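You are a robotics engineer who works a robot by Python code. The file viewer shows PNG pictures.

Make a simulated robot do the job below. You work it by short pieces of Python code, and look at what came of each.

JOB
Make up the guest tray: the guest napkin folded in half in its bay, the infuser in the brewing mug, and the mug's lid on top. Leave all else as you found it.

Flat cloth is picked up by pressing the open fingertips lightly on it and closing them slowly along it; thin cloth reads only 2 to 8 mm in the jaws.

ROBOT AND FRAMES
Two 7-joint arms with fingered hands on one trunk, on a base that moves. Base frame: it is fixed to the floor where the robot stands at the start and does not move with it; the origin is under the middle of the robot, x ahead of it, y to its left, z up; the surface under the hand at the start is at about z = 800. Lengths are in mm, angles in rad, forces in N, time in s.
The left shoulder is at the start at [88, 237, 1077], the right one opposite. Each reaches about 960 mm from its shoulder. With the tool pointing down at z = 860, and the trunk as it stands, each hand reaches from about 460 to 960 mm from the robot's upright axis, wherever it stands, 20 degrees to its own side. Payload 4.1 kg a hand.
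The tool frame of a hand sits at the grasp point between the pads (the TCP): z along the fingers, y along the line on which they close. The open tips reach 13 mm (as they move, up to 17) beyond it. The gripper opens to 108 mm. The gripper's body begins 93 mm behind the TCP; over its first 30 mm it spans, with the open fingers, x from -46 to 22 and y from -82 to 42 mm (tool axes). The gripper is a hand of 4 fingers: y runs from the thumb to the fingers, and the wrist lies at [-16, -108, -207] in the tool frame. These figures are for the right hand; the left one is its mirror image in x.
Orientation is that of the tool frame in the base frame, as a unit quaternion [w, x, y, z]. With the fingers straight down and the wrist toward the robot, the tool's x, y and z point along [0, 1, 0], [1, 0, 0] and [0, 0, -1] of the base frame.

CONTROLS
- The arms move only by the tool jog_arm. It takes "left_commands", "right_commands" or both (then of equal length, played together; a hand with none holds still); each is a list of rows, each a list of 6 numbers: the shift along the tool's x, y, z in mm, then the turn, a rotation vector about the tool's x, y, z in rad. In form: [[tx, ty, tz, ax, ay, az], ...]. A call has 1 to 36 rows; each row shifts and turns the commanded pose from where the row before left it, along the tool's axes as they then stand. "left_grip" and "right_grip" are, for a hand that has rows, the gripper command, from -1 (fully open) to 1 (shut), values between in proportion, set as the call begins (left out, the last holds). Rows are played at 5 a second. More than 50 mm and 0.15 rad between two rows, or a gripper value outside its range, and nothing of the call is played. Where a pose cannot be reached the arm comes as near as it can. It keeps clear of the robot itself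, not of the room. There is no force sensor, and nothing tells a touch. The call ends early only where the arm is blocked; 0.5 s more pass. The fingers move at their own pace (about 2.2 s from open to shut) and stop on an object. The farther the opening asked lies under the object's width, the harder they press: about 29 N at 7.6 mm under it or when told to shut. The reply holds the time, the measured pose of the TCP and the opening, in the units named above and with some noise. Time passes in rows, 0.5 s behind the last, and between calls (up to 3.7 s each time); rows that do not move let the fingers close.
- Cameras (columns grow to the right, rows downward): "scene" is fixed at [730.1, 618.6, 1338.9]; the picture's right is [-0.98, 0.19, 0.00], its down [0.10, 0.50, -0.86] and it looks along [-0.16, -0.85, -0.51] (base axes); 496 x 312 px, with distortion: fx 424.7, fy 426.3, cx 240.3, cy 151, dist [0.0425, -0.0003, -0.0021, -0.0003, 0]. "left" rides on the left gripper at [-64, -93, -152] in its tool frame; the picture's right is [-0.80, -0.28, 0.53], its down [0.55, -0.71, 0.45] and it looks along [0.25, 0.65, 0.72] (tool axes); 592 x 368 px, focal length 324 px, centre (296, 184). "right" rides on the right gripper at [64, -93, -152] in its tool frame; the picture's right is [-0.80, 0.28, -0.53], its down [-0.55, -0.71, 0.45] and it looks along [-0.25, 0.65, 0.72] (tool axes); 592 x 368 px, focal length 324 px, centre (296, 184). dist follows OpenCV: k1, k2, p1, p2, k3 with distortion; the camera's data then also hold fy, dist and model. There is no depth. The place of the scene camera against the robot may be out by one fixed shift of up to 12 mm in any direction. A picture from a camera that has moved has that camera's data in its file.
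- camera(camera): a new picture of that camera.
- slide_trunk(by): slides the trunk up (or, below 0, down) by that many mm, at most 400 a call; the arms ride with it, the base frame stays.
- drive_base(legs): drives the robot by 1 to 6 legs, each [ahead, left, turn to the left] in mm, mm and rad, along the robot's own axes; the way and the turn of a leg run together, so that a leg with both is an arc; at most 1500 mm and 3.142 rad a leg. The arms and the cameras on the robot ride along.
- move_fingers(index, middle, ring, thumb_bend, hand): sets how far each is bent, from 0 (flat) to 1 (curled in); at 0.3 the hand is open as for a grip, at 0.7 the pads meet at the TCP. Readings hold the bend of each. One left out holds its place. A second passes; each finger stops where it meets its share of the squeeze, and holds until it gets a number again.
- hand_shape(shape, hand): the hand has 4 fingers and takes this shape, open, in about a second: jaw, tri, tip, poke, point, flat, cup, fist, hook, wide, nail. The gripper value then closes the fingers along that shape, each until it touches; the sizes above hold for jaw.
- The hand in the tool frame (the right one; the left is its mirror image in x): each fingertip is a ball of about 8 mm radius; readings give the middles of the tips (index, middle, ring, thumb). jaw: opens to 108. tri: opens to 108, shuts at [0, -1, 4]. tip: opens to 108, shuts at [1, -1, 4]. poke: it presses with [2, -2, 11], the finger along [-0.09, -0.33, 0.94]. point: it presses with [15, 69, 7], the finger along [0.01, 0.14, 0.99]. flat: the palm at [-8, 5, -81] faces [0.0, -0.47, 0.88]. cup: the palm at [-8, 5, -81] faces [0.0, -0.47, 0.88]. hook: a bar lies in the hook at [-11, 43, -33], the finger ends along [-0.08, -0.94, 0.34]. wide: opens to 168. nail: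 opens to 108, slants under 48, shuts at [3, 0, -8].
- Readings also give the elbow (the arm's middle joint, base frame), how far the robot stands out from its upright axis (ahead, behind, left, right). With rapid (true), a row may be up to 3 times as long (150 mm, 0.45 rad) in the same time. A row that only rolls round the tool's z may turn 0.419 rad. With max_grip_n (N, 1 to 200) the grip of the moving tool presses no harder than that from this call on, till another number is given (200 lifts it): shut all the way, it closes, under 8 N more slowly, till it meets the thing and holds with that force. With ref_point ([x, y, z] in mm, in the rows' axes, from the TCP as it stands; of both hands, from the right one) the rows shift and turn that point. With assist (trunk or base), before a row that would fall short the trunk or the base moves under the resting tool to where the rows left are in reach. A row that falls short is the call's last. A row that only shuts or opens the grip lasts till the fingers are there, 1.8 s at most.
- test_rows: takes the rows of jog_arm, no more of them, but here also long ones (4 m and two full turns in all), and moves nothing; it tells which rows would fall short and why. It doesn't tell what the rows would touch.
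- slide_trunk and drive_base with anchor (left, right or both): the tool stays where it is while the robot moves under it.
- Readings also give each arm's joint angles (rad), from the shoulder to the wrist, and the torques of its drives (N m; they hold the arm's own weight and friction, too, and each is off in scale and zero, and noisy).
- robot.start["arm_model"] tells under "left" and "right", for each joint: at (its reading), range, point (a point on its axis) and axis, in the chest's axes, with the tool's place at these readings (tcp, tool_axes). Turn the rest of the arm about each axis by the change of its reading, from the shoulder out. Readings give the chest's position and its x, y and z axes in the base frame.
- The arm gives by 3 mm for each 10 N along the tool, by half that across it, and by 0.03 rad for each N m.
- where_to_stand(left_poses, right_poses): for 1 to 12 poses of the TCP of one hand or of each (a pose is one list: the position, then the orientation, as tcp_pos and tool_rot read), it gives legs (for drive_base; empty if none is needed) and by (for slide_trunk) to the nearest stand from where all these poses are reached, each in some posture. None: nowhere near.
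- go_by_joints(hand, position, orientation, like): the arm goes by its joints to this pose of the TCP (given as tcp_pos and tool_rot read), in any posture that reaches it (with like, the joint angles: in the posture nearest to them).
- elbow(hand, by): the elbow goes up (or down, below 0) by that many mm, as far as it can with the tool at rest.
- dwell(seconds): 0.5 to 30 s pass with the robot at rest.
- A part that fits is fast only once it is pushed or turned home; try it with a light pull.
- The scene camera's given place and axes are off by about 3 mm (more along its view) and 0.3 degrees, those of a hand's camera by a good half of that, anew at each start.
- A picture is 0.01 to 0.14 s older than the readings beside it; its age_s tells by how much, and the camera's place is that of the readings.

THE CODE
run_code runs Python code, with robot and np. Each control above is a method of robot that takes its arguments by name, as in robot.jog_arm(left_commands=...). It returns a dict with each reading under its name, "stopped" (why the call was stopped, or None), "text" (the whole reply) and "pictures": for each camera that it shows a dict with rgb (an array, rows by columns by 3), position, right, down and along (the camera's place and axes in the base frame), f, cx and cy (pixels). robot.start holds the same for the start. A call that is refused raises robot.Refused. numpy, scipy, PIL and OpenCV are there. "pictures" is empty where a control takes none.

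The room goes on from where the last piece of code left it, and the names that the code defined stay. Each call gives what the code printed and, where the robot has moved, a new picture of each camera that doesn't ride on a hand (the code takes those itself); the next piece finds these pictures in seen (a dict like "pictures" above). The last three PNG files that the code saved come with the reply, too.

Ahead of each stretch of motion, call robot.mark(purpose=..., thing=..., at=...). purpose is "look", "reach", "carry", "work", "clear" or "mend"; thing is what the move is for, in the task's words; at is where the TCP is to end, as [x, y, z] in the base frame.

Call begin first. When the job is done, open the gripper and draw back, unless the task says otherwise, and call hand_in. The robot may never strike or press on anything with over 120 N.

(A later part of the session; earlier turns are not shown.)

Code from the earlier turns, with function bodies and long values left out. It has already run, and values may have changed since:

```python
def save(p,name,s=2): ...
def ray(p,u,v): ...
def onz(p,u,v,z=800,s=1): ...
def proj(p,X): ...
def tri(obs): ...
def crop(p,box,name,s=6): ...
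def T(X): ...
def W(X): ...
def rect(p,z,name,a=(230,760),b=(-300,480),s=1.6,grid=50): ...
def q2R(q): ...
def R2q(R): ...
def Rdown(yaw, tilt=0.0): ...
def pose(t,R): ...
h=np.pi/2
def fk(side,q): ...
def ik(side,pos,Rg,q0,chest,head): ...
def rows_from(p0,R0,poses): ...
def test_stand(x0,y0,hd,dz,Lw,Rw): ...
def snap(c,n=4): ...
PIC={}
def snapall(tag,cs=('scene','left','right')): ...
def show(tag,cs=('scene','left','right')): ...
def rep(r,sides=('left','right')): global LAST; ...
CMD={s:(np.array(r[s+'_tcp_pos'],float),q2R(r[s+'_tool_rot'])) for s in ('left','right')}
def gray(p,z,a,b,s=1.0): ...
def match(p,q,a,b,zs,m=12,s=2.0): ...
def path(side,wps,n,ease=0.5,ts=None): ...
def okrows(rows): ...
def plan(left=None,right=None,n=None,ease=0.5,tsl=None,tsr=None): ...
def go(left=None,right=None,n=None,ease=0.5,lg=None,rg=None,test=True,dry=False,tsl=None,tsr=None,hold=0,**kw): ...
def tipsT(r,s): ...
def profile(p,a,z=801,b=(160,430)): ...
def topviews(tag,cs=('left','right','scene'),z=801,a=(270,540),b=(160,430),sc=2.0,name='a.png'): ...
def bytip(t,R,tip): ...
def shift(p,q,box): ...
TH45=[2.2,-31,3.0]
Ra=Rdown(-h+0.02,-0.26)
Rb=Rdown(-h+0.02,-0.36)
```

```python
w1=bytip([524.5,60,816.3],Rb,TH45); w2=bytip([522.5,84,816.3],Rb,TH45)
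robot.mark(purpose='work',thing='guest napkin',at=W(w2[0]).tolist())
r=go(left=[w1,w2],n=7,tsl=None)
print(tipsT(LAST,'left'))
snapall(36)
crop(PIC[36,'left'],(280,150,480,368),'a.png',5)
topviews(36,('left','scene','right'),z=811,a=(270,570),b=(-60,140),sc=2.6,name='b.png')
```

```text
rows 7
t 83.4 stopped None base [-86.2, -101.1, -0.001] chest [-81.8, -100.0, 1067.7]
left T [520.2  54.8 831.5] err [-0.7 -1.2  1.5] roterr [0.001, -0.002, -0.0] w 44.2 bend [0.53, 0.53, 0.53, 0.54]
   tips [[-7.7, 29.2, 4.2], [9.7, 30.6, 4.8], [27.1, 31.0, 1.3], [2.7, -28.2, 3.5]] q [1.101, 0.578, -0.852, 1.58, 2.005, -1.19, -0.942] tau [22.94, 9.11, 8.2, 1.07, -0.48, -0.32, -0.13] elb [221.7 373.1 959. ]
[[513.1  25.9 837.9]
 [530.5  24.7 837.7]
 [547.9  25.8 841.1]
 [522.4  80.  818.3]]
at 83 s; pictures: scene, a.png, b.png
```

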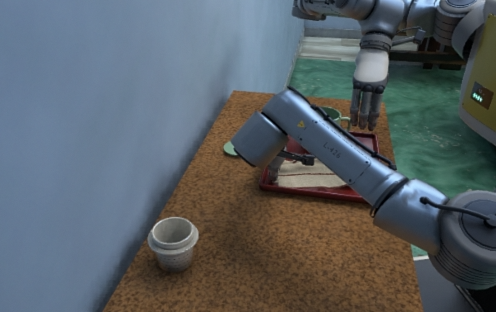

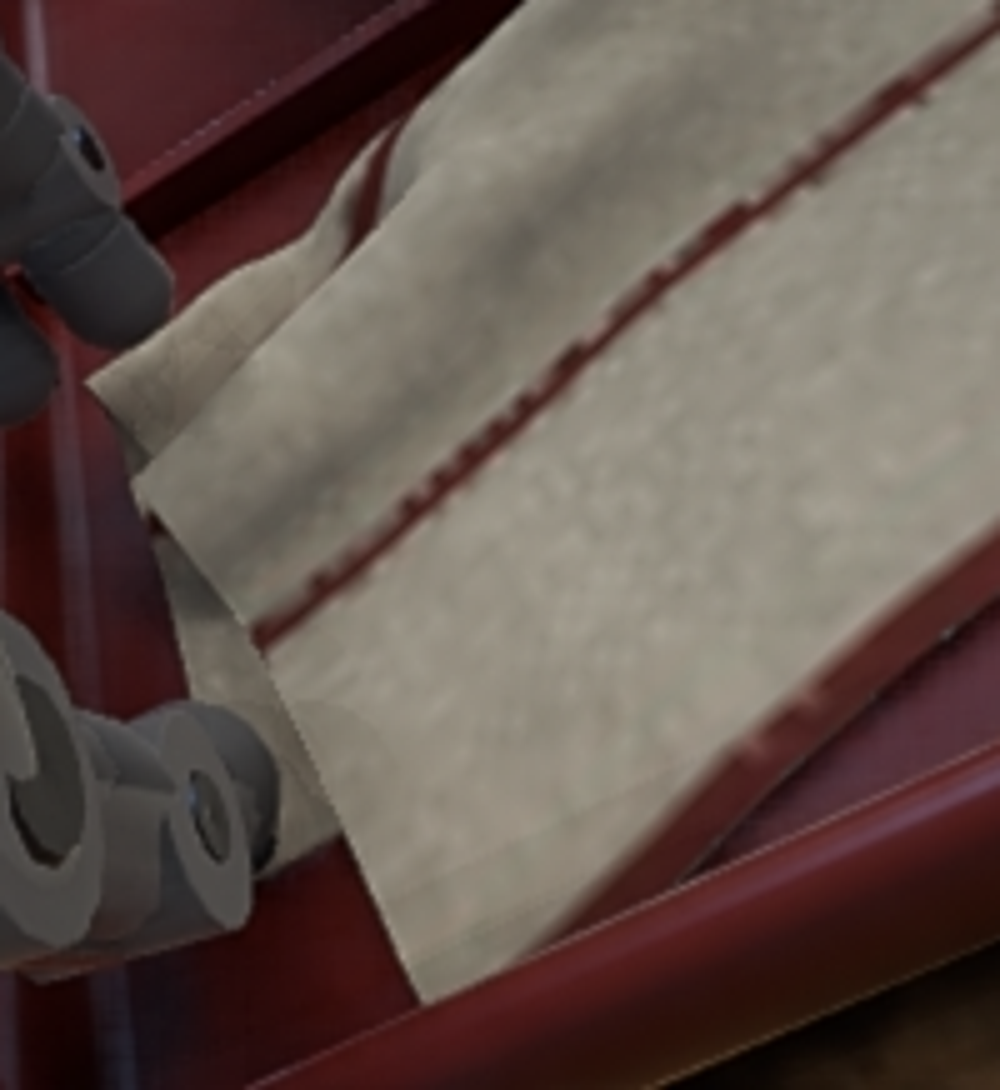

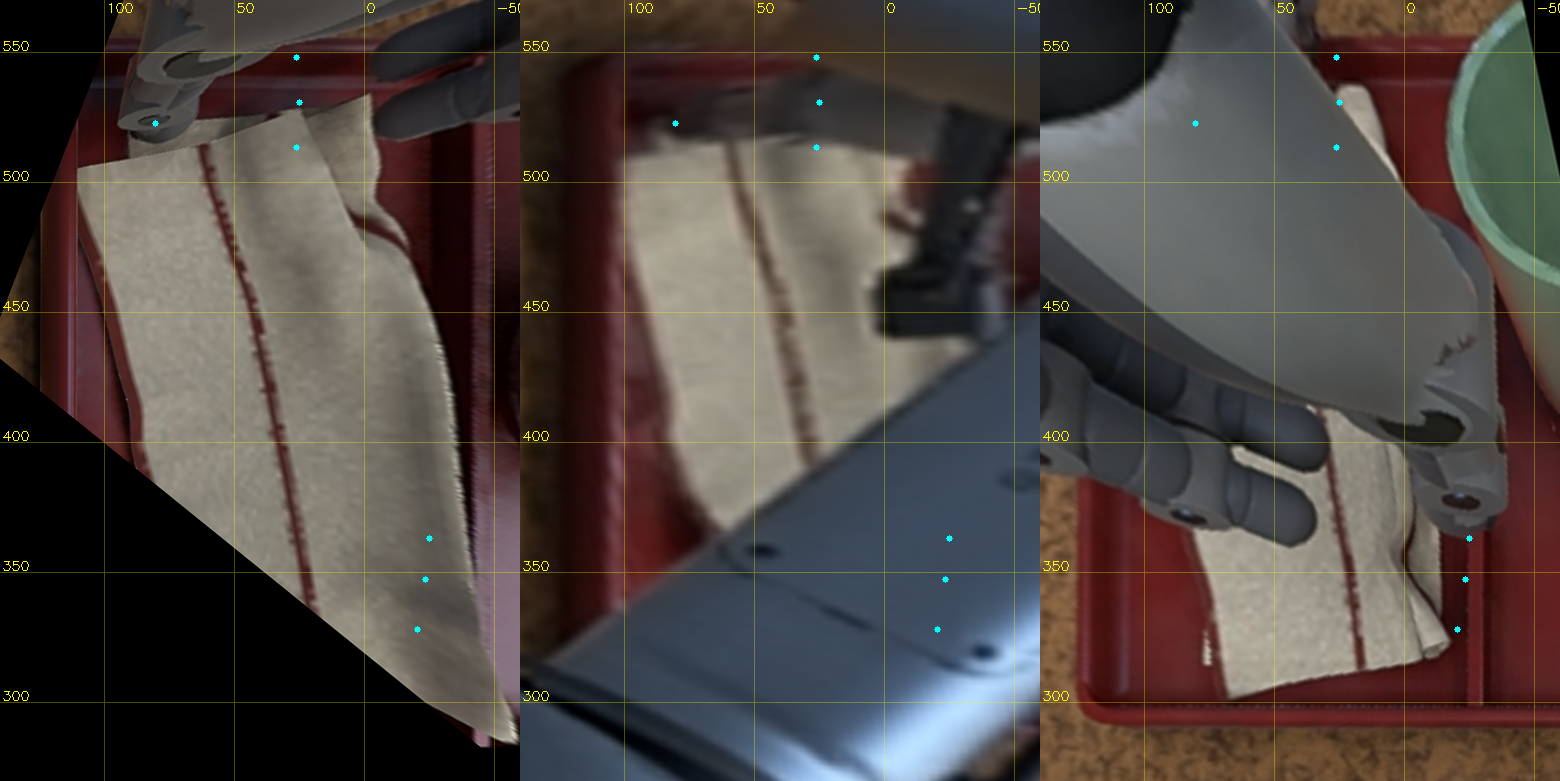

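```python
robot.mark(purpose='work',thing='guest napkin',at=W([520,52,821]).tolist())
Rc=Rdown(-h+0.02,-0.07)
THN=np.array([2.7,-28.2,3.5])
w=bytip([522.5,81.5,815.5],Rc,THN)
go(left=[w],n=5,dry=True)
r=robot.move_fingers(index=0.55,middle=0.08,ring=0.08,hand='left'); rep(r,('left',)); print(tipsT(LAST,'left'))
snapall(37,('left',)); show(37,('left',))
```

```text
TEST 5 every row is in reach
left fingertips at the last pose, as now bent (base frame): [[481.0, -177.0, 818.0], [498.0, -184.0, 819.0], [515.0, -191.0, 823.0], [513.0, -126.0, 816.0]]
t 84.7 stopped None base [-86.1, -101.1, -0.001] chest [-81.8, -100.1, 1067.7]
left T [520.2  54.9 831.3] err [-0.7 -1.1  1.3] roterr [0.001, -0.002, -0.0] w 43.9 bend [0.55, 0.16, 0.14, 0.5]
   tips [[-7.7, 26.8, 5.6], [11.3, 87.9, -3.3], [32.2, 86.7, -11.1], [1.6, -29.9, 1.8]] q [1.101, 0.578, -0.852, 1.578, 2.005, -1.19, -0.942] tau [22.32, 9.84, 8.17, 1.3, -0.46, -0.14, -0.14] elb [221.7 373.1 959. ]
[[513.   27.7 835.5]
 [533.2 -26.  865.2]
 [554.  -21.7 872. ]
 [521.2  82.3 819.1]]
at 85 s; pictures: scene, left.png
```

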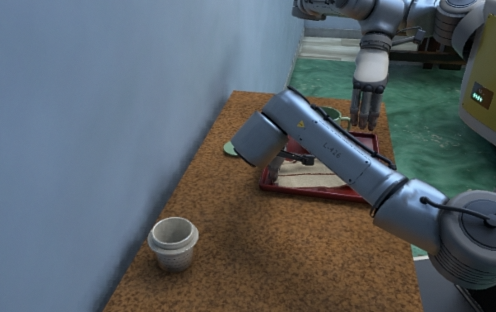

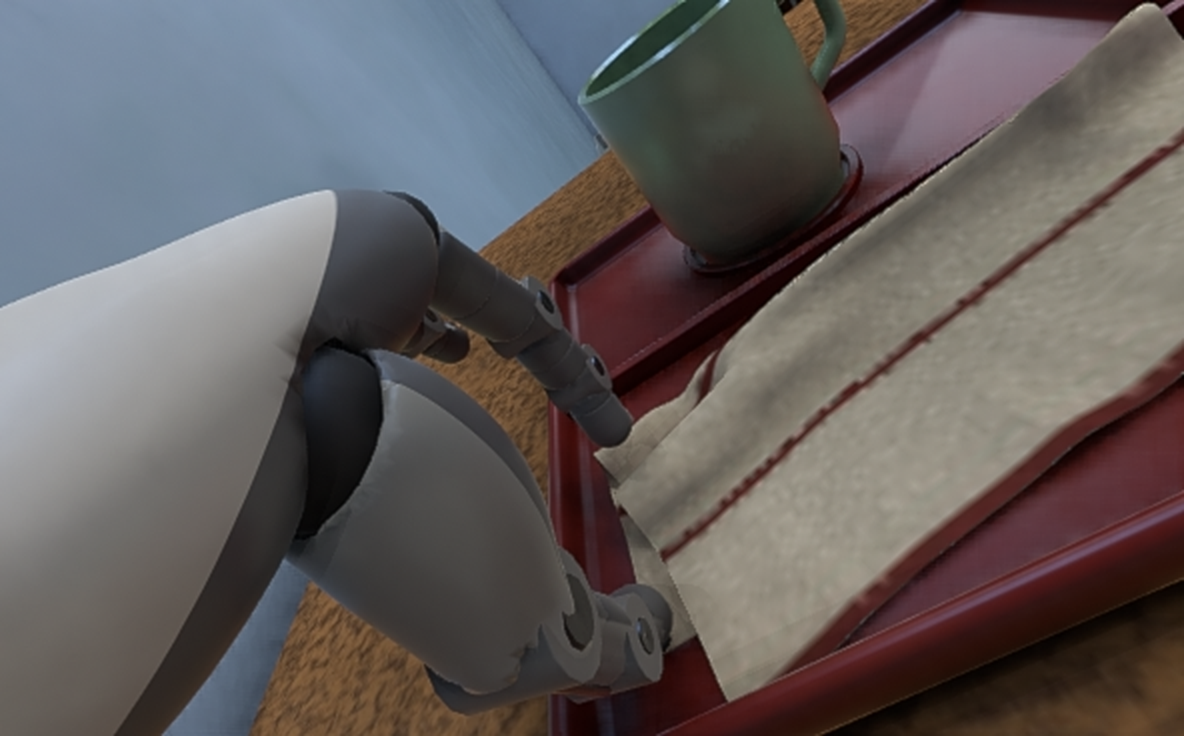

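```python
THN=np.array([1.6,-29.9,1.8])
Rc=Rdown(-h+0.02,-0.115)
ws=[bytip([521.8,83,816.3],Rdown(-h+0.02,-0.24),THN),bytip([521.8,83,815.8],Rc,THN)]
r=go(left=ws,n=5); print(tipsT(LAST,'left'))
snapall(38)
crop(PIC[38,'left'],(280,150,480,368),'a.png',5)
topviews(38,('left','scene','right'),z=811,a=(270,570),b=(-60,140),sc=2.6,name='b.png')
```

```text
rows 5
t 86.2 stopped None base [-86.2, -101.1, -0.001] chest [-82.1, -99.3, 1068.2]
left T [521.2  52.6 825.2] err [ 0.4 -0.8  4.2] roterr [0.003, -0.001, 0.003] w 42.7 bend [0.55, 0.08, 0.08, 0.42]
   tips [[-7.7, 26.8, 5.6], [10.0, 102.5, -10.2], [33.1, 96.3, -15.9], [2.8, -29.9, 3.1]] q [1.208, 0.571, -0.979, 1.641, 1.84, -1.208, -0.775] tau [21.29, 9.68, 7.86, 0.14, -0.9, -0.3, -0.26] elb [238.7 365.  995. ]
[[514.2  25.2 822.6]
 [533.6 -47.8 846.8]
 [556.5 -40.5 851.7]
 [523.4  82.1 818.8]]
at 86 s; pictures: scene, a.png, b.png
```

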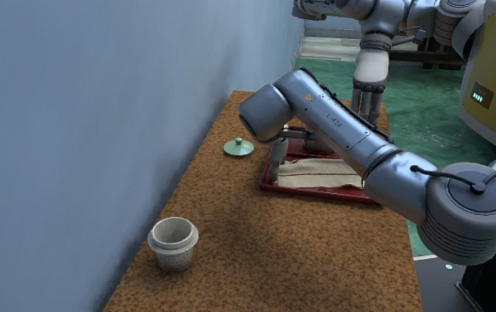

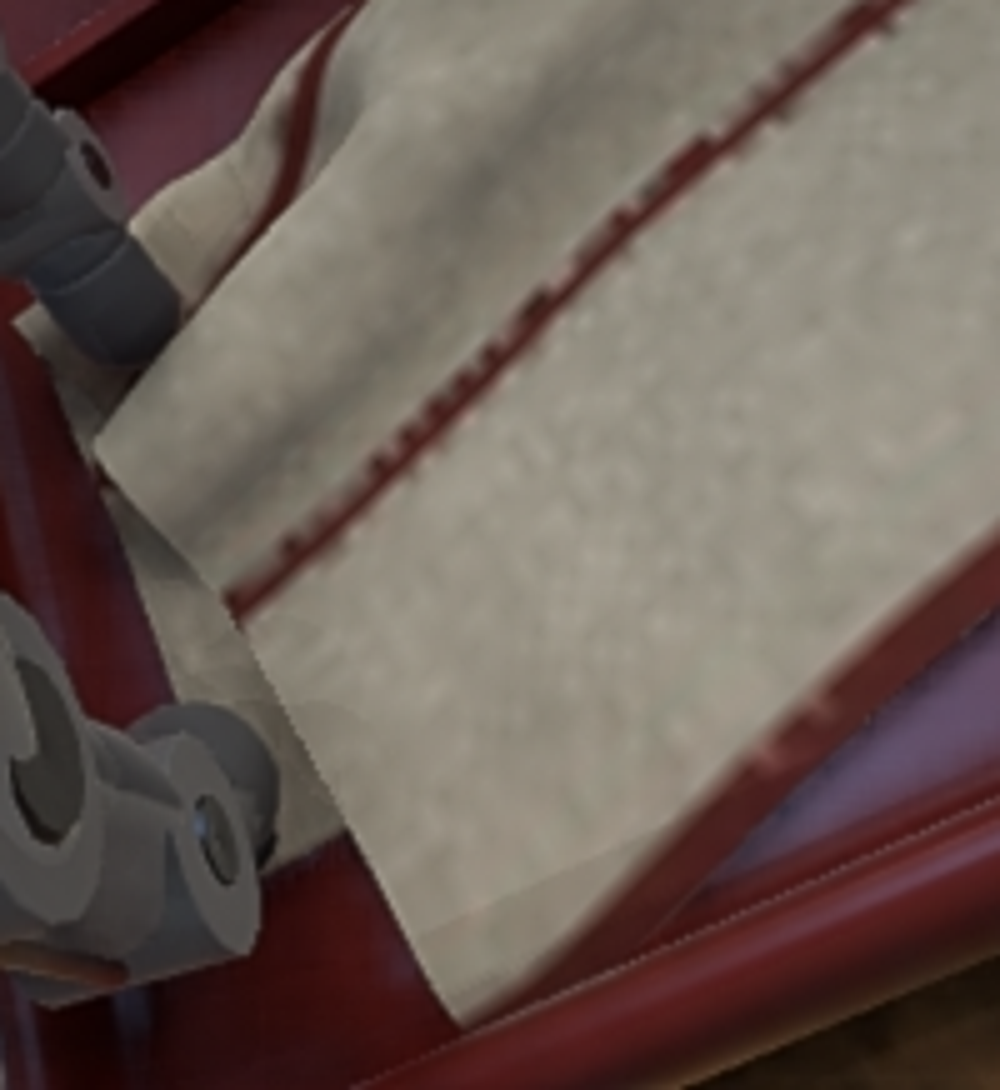

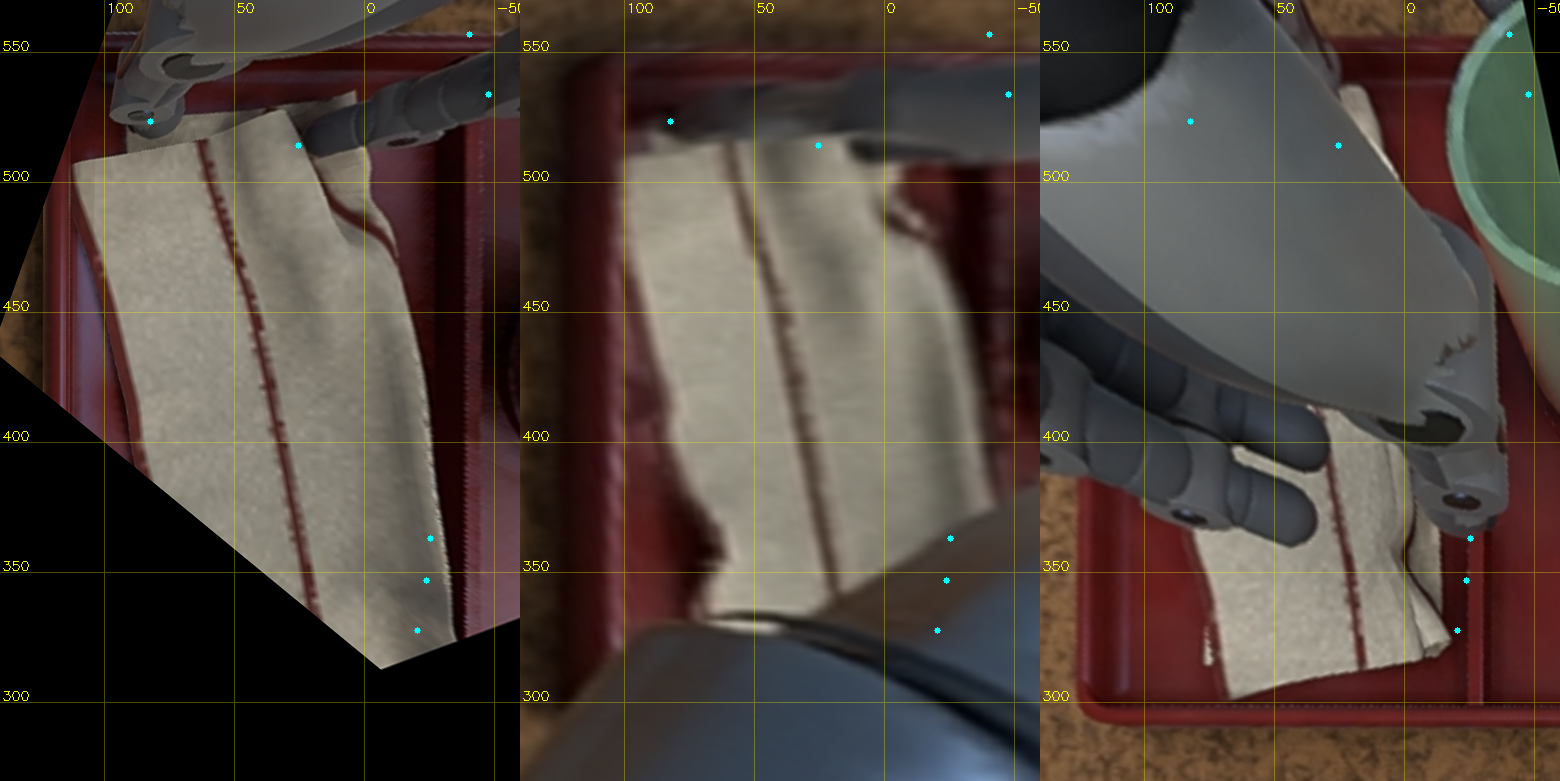

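```python
THN=np.array([2.8,-29.9,3.1])
Rc=Rdown(-h+0.02,-0.055)
r=go(left=[bytip([523,83,815.2],Rc,THN)],n=2); print(tipsT(LAST,'left'))
r=robot.move_fingers(index=0.40,hand='left'); rep(r,('left',)); print(tipsT(LAST,'left'))
snapall(39)
crop(PIC[39,'left'],(260,120,480,368),'a.png',4)
topviews(39,('left','scene','right'),z=811,a=(270,570),b=(-60,140),sc=2.6,name='b.png')
```

```text
rows 2
t 87.1 stopped None base [-86.1, -101.1, -0.001] chest [-81.8, -99.5, 1068.2]
left T [520.7  52.  823.2] err [-0.1 -1.3  3.3] roterr [0.005, -0.005, -0.0] w 43.9 bend [0.55, 0.08, 0.08, 0.41]
   tips [[-7.7, 26.8, 5.6], [10.0, 102.5, -10.2], [33.1, 96.3, -15.9], [3.3, -30.6, 3.3]] q [1.234, 0.565, -1.011, 1.656, 1.798, -1.218, -0.733] tau [22.16, 9.48, 8.06, 0.64, -0.67, -0.33, -0.3] elb [ 244.   361.3 1000.7]
[[513.5  24.8 818.9]
 [532.6 -49.7 838.6]
 [555.6 -42.8 844. ]
 [523.4  82.4 818.4]]
t 88.0 stopped None base [-86.1, -101.1, -0.001] chest [-82.0, -99.4, 1068.2]
left T [520.7  52.3 823.4] err [-0.1 -1.   3.5] roterr [0.005, -0.005, -0.0] w 65.3 bend [0.4, 0.08, 0.08, 0.35]
   tips [[-8.5, 48.6, 4.1], [10.0, 102.5, -10.2], [33.1, 96.3, -15.9], [2.8, -32.0, 2.9]] q [1.234, 0.565, -1.011, 1.655, 1.798, -1.218, -0.735] tau [22.14, 9.45, 8.17, 0.09, -0.73, -0.26, -0.19] elb [ 244.   361.3 1000.7]
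[[513.2   3.4 821.7]
 [532.7 -49.3 838.8]
 [555.6 -42.4 844.2]
 [522.9  84.2 818.9]]
at 88 s; pictures: scene, a.png, b.png
```

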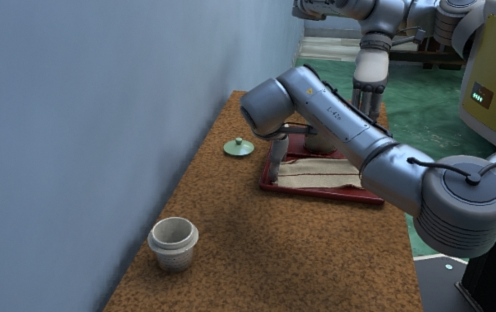

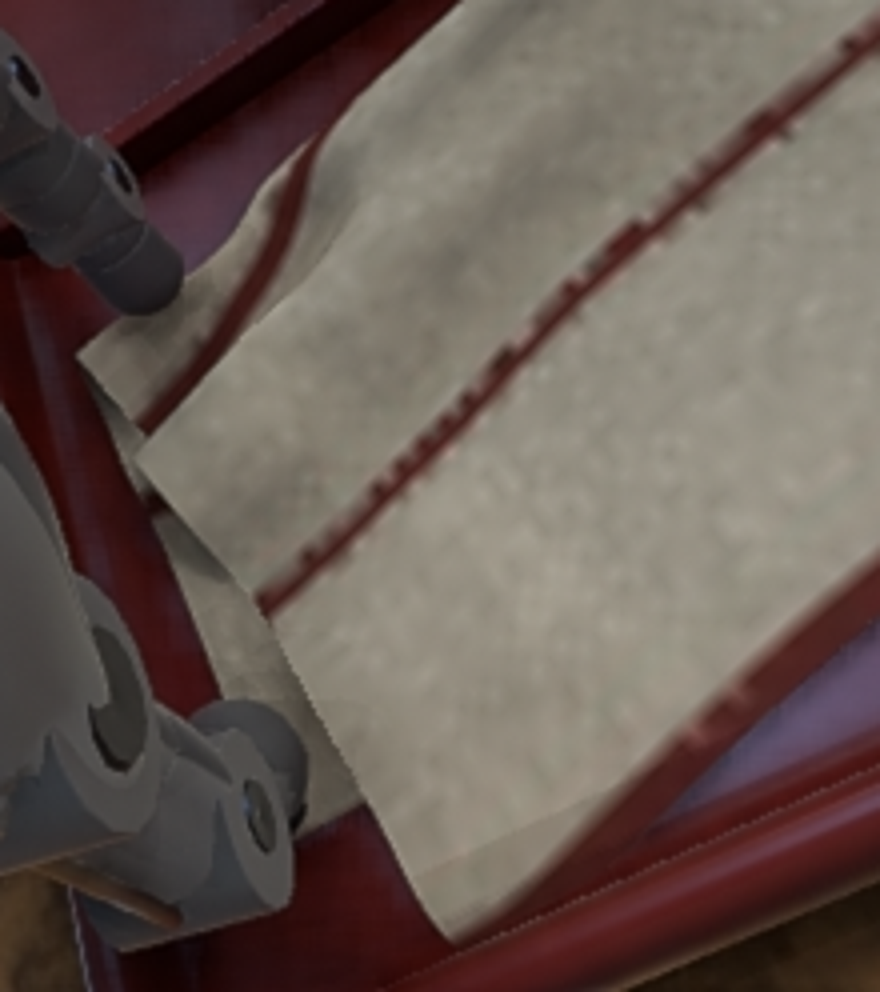

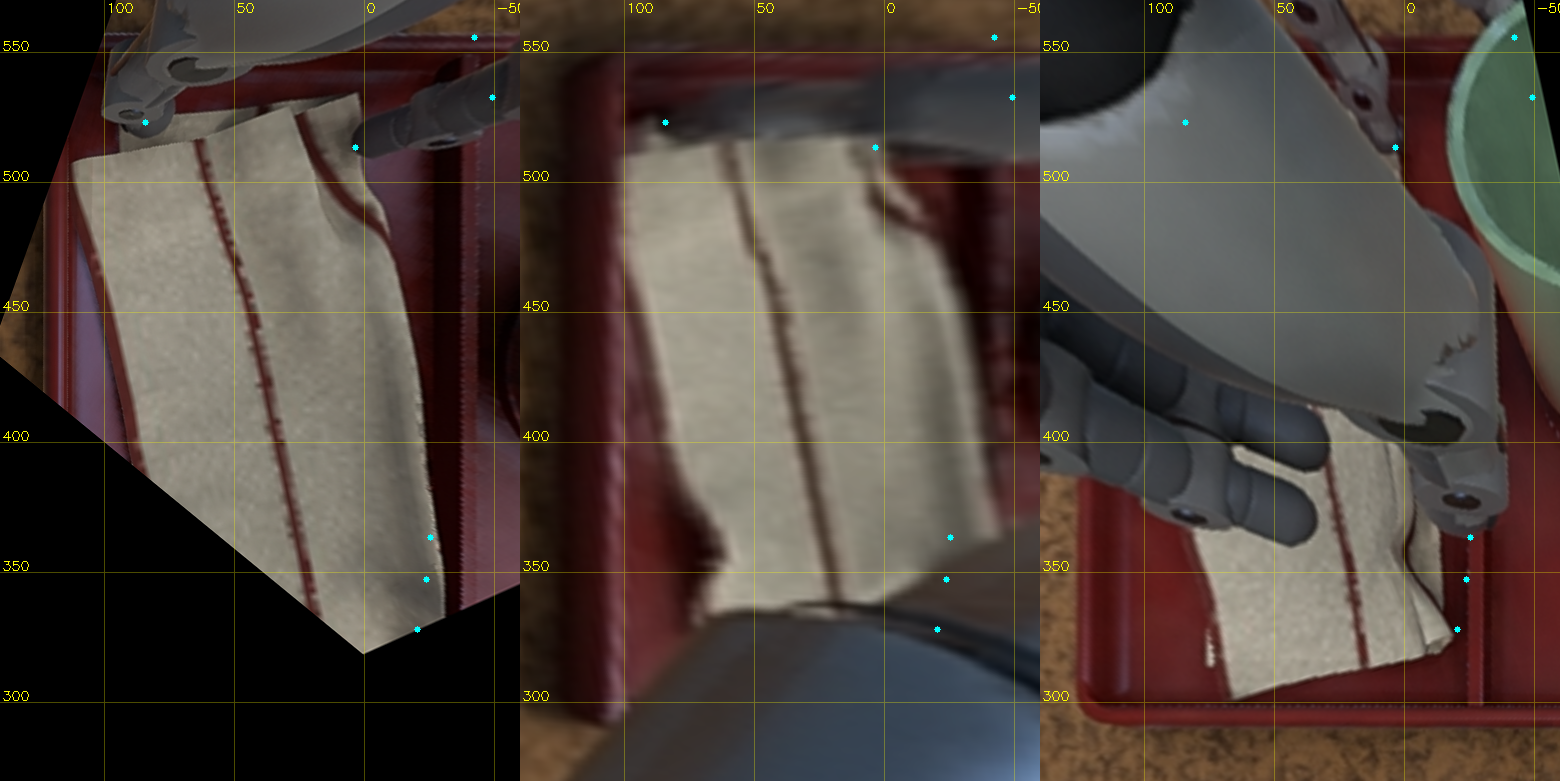

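```python
robot.mark(purpose='mend',thing='guest napkin',at=W([520,52,821]).tolist())
THN=np.array([2.8,-32,2.9])
r=go(left=[bytip([523,85,816],Rdown(-h+0.02,-0.19),THN)],n=2); print(tipsT(LAST,'left'))
r=robot.move_fingers(index=0.55,hand='left'); rep(r,('left',)); print(tipsT(LAST,'left'))
THN=np.array(LAST['left_fingertips'][3])
r=go(left=[bytip([523,85,814.8],Rdown(-h+0.02,-0.01),THN)],n=4); print(tipsT(LAST,'left'))
snapall(40)
crop(PIC[40,'left'],(260,120,480,368),'a.png',4)
```

```text
rows 2
t 88.8 stopped None base [-86.1, -101.1, -0.001] chest [-81.8, -99.1, 1068.4]
left T [520.4  54.1 829.3] err [-0.4  0.   4.4] roterr [0.007, -0.004, 0.001] w 65.8 bend [0.4, 0.08, 0.08, 0.32]
   tips [[-7.9, 48.8, 5.1], [10.0, 102.5, -10.2], [33.1, 96.3, -15.9], [2.8, -32.0, 2.9]] q [1.187, 0.585, -0.956, 1.627, 1.901, -1.189, -0.829] tau [20.27, 8.84, 7.26, 1.31, -0.56, -0.29, -0.13] elb [232.  370.5 990.3]
[[513.5   5.1 833.2]
 [532.4 -44.6 858. ]
 [555.3 -37.  862.5]
 [522.6  85.1 820.6]]
t 89.8 stopped None base [-86.1, -101.1, -0.001] chest [-81.9, -99.2, 1068.3]
left T [520.5  54.3 829.2] err [-0.4  0.2  4.3] roterr [0.007, -0.004, 0.001] w 45.5 bend [0.55, 0.08, 0.08, 0.35]
   tips [[-7.2, 27.5, 5.0], [10.0, 102.5, -10.2], [33.1, 96.3, -15.9], [2.8, -32.0, 2.9]] q [1.187, 0.586, -0.956, 1.627, 1.901, -1.187, -0.829] tau [20.81, 8.57, 7.12, 1.49, -0.41, -0.36, -0.09] elb [232.  370.5 990.3]
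[[513.8  26.2 829.3]
 [532.4 -44.4 857.9]
 [555.4 -36.8 862.4]
 [522.6  85.2 820.5]]
rows 4
t 90.8 stopped None base [-86.1, -101.1, -0.001] chest [-82.2, -99.6, 1068.4]
left T [520.6  52.5 822.7] err [-0.2 -0.5  4.7] roterr [0.002, -0.002, -0.0] w 45.6 bend [0.55, 0.08, 0.08, 0.39]
   tips [[-7.2, 27.5, 5.0], [10.0, 102.5, -10.2], [33.1, 96.3, -15.9], [3.4, -33.1, 2.6]] q [1.262, 0.564, -1.047, 1.656, 1.789, -1.218, -0.714] tau [20.14, 9.43, 6.85, 0.0, -0.7, -0.68, -0.21] elb [ 250.2  358.4 1007.7]
[[514.   24.8 817.9]
 [532.6 -49.7 833.7]
 [555.6 -43.  839.4]
 [523.4  85.6 819.8]]
at 91 s; pictures: scene, a.png
```

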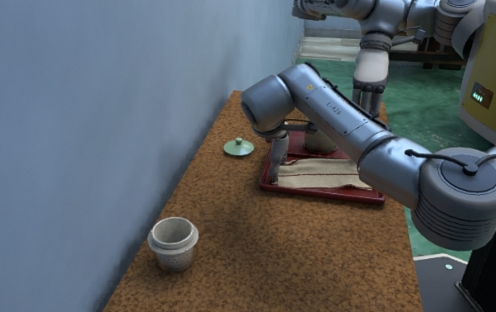

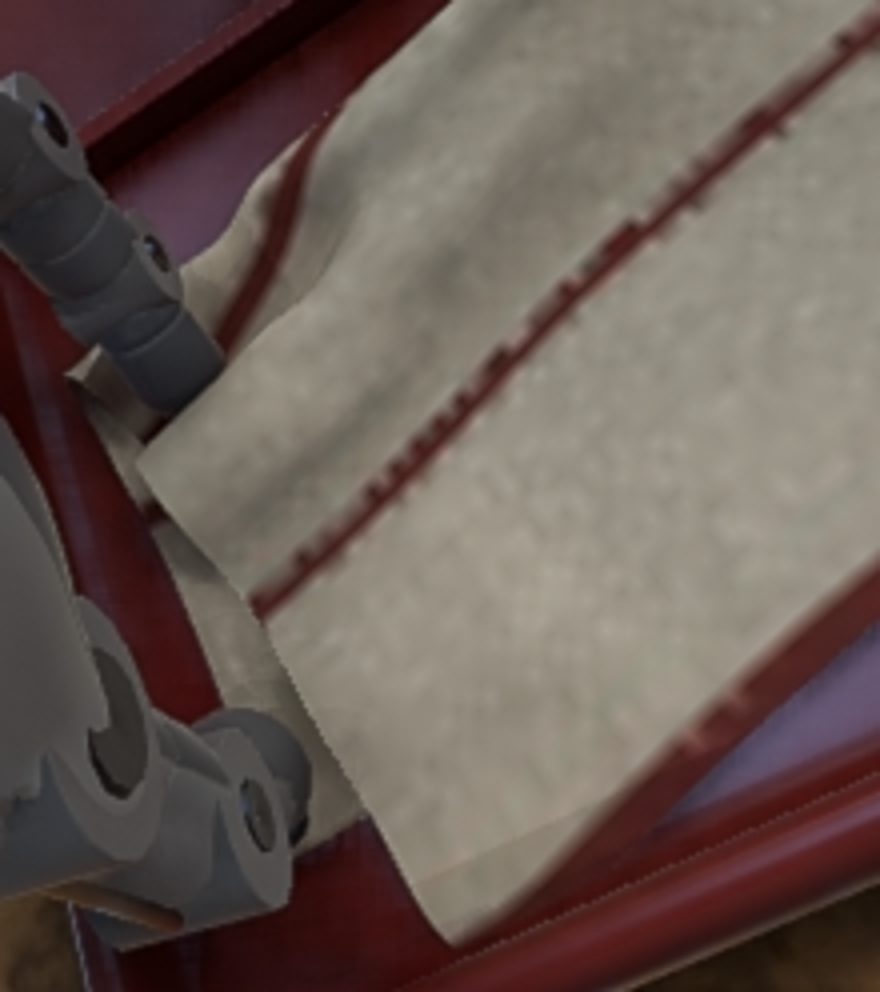

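```python
robot.mark(purpose='work',thing='guest napkin',at=W([520,52,821]).tolist())
r=robot.move_fingers(index=0.41,hand='left'); rep(r,('left',)); print(tipsT(LAST,'left'))
snapall(41)
crop(PIC[41,'left'],(260,120,480,368),'a.png',4)
topviews(41,('left','scene','right'),z=811,a=(270,570),b=(-60,140),sc=2.6,name='b.png')
```

```text
t 91.7 stopped None base [-86.1, -101.1, -0.001] chest [-82.0, -99.4, 1068.3]
left T [521.1  50.9 821.5] err [ 0.2 -2.   3.5] roterr [0.005, -0.003, -0.0] w 63.6 bend [0.42, 0.08, 0.08, 0.35]
   tips [[-7.7, 45.1, 4.7], [10.0, 102.5, -10.2], [33.1, 96.3, -15.9], [3.4, -33.1, 2.6]] q [1.264, 0.564, -1.047, 1.658, 1.787, -1.218, -0.714] tau [21.11, 8.51, 6.78, 0.54, -0.58, -0.63, -0.1] elb [ 250.2  358.4 1007.7]
[[514.3   5.7 817. ]
 [533.1 -51.3 832.3]
 [556.  -44.6 838. ]
 [523.8  84.1 818.7]]
at 92 s; pictures: scene, a.png, b.png
```

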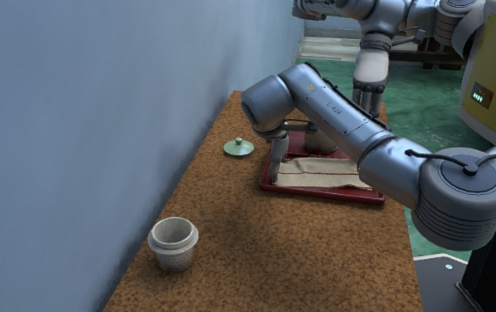

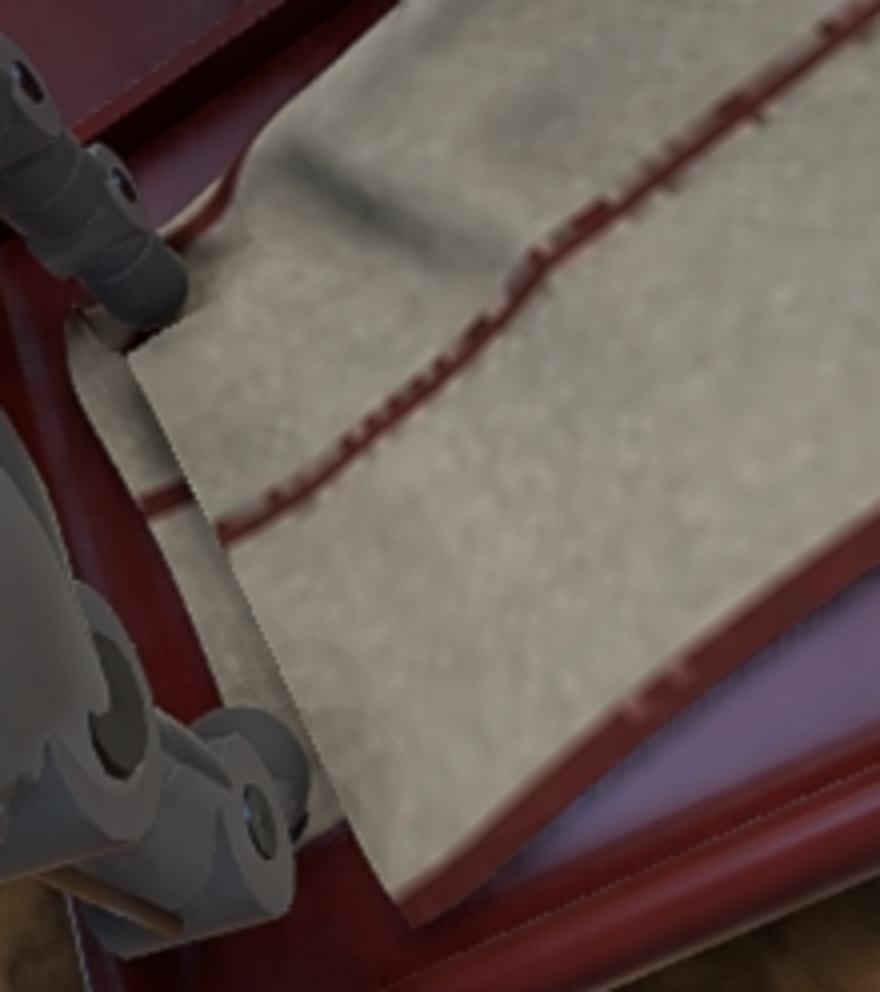

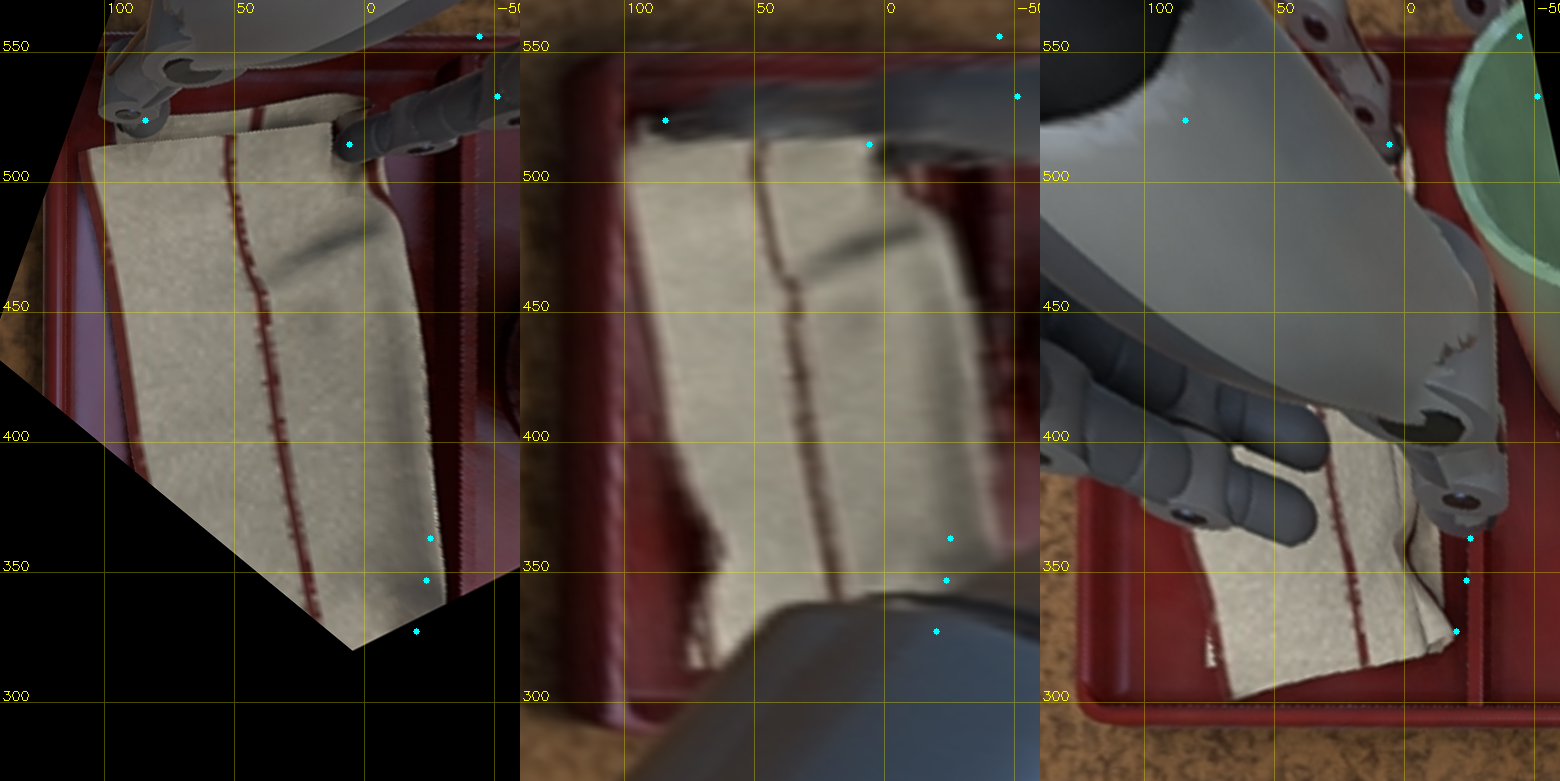

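```python
r=robot.move_fingers(index=0.31,hand='left'); rep(r,('left',)); print(tipsT(LAST,'left'))
snapall(42)
crop(PIC[42,'left'],(260,120,480,368),'a.png',4)
topviews(42,('left','scene','right'),z=811,a=(270,570),b=(-60,140),sc=2.6,name='b.png')
```

```text
t 92.8 stopped None base [-86.1, -101.1, -0.001] chest [-82.1, -99.3, 1068.3]
left T [521.   51.1 821.7] err [ 0.2 -1.9  3.7] roterr [0.004, -0.001, -0.002] w 72.1 bend [0.35, 0.08, 0.08, 0.32]
   tips [[-8.1, 53.9, 5.0], [10.0, 102.5, -10.2], [33.1, 96.3, -15.9], [3.4, -33.1, 2.6]] q [1.262, 0.565, -1.047, 1.658, 1.787, -1.218, -0.712] tau [20.44, 8.05, 6.42, 0.41, -0.47, -0.38, -0.09] elb [ 250.2  358.4 1007.7]
[[513.9  -2.9 817. ]
 [532.8 -51.1 832.5]
 [555.8 -44.5 838.2]
 [523.8  84.3 818.9]]
at 93 s; pictures: scene, a.png, b.png
```

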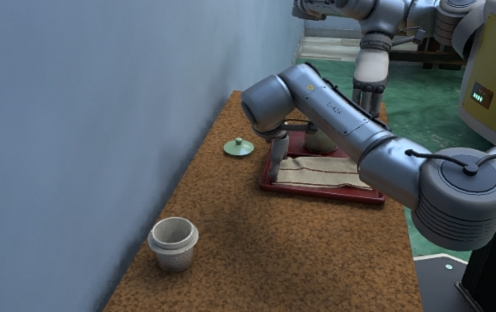

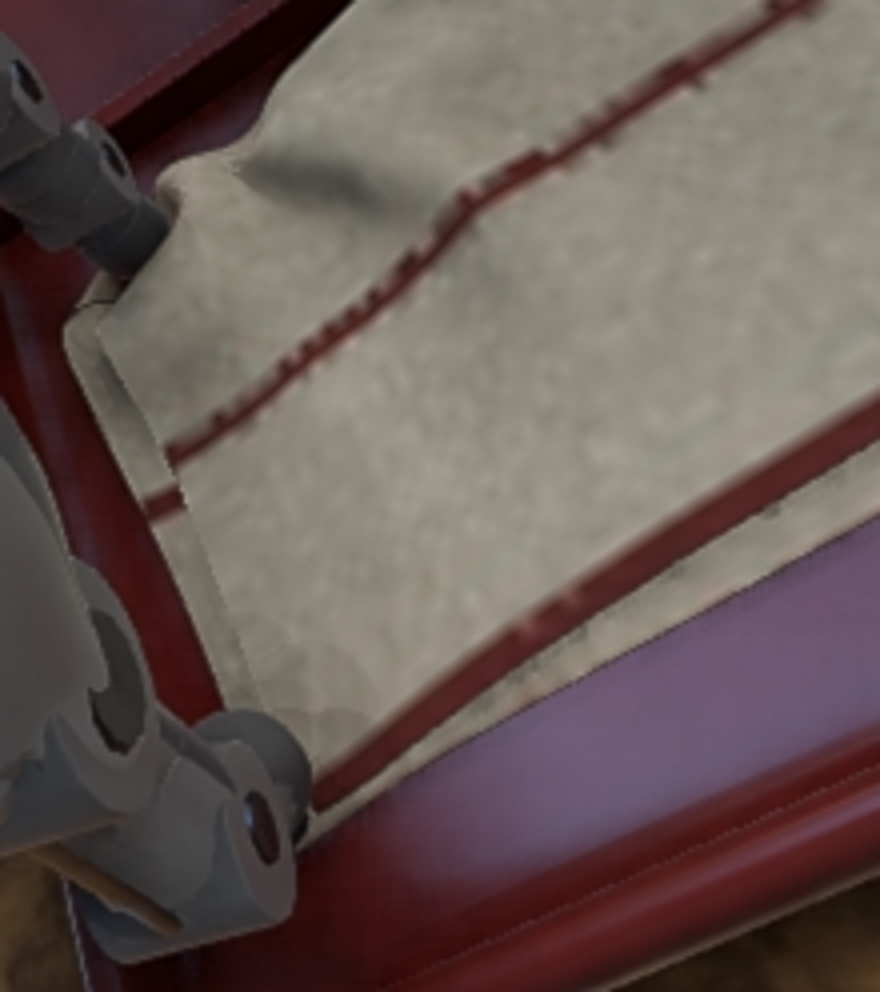

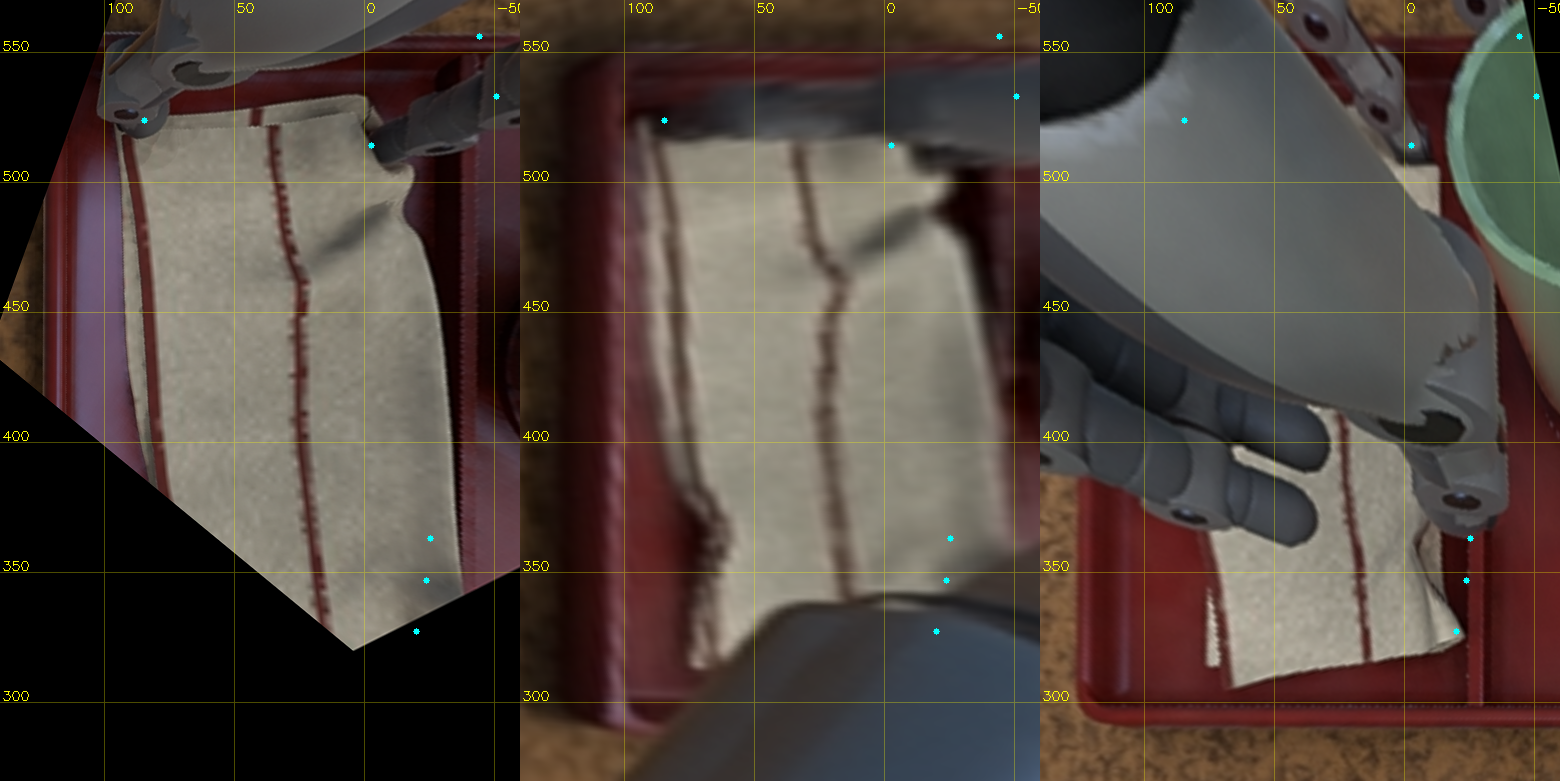

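```python
p0=T(CMD['left'][0]); R0=CMD['left'][1]
robot.mark(purpose='clear',thing='guest napkin',at=W([490,75,900]).tolist())
r=go(left=[(p0+[0,-1,14],R0),(p0+[-4,3,45],R0),([490,75,900],Rdown(-h+0.02,0))],n=7); print(tipsT(LAST,'left'))
snapall(43)
show(43,('left','right'))
topviews(43,('left','scene','right'),z=811,a=(270,570),b=(-60,140),sc=2.6,name='b.png')
```

```text
rows 7
t 94.8 stopped None base [-86.1, -101.1, -0.001] chest [-81.4, -100.6, 1068.1]
left T [488.1  75.4 901.2] err [-1.9  0.4  1.2] roterr [-0.004, 0.001, 0.002] w 82.1 bend [0.31, 0.08, 0.08, 0.21]
   tips [[-8.9, 59.7, 4.0], [10.0, 102.5, -10.2], [33.1, 96.3, -15.9], [4.4, -35.7, 3.2]] q [1.318, 0.684, -0.951, 1.792, 1.881, -1.299, -0.621] tau [24.49, 7.78, 10.65, 0.12, -0.37, 0.39, -0.15] elb [ 232.6  390.9 1047.1]
[[480.5  15.5 897.5]
 [500.4 -26.8 911.8]
 [523.3 -20.1 917.5]
 [491.8 111.2 897.8]]
at 95 s; pictures: scene, left.png, right.png, b.png
```

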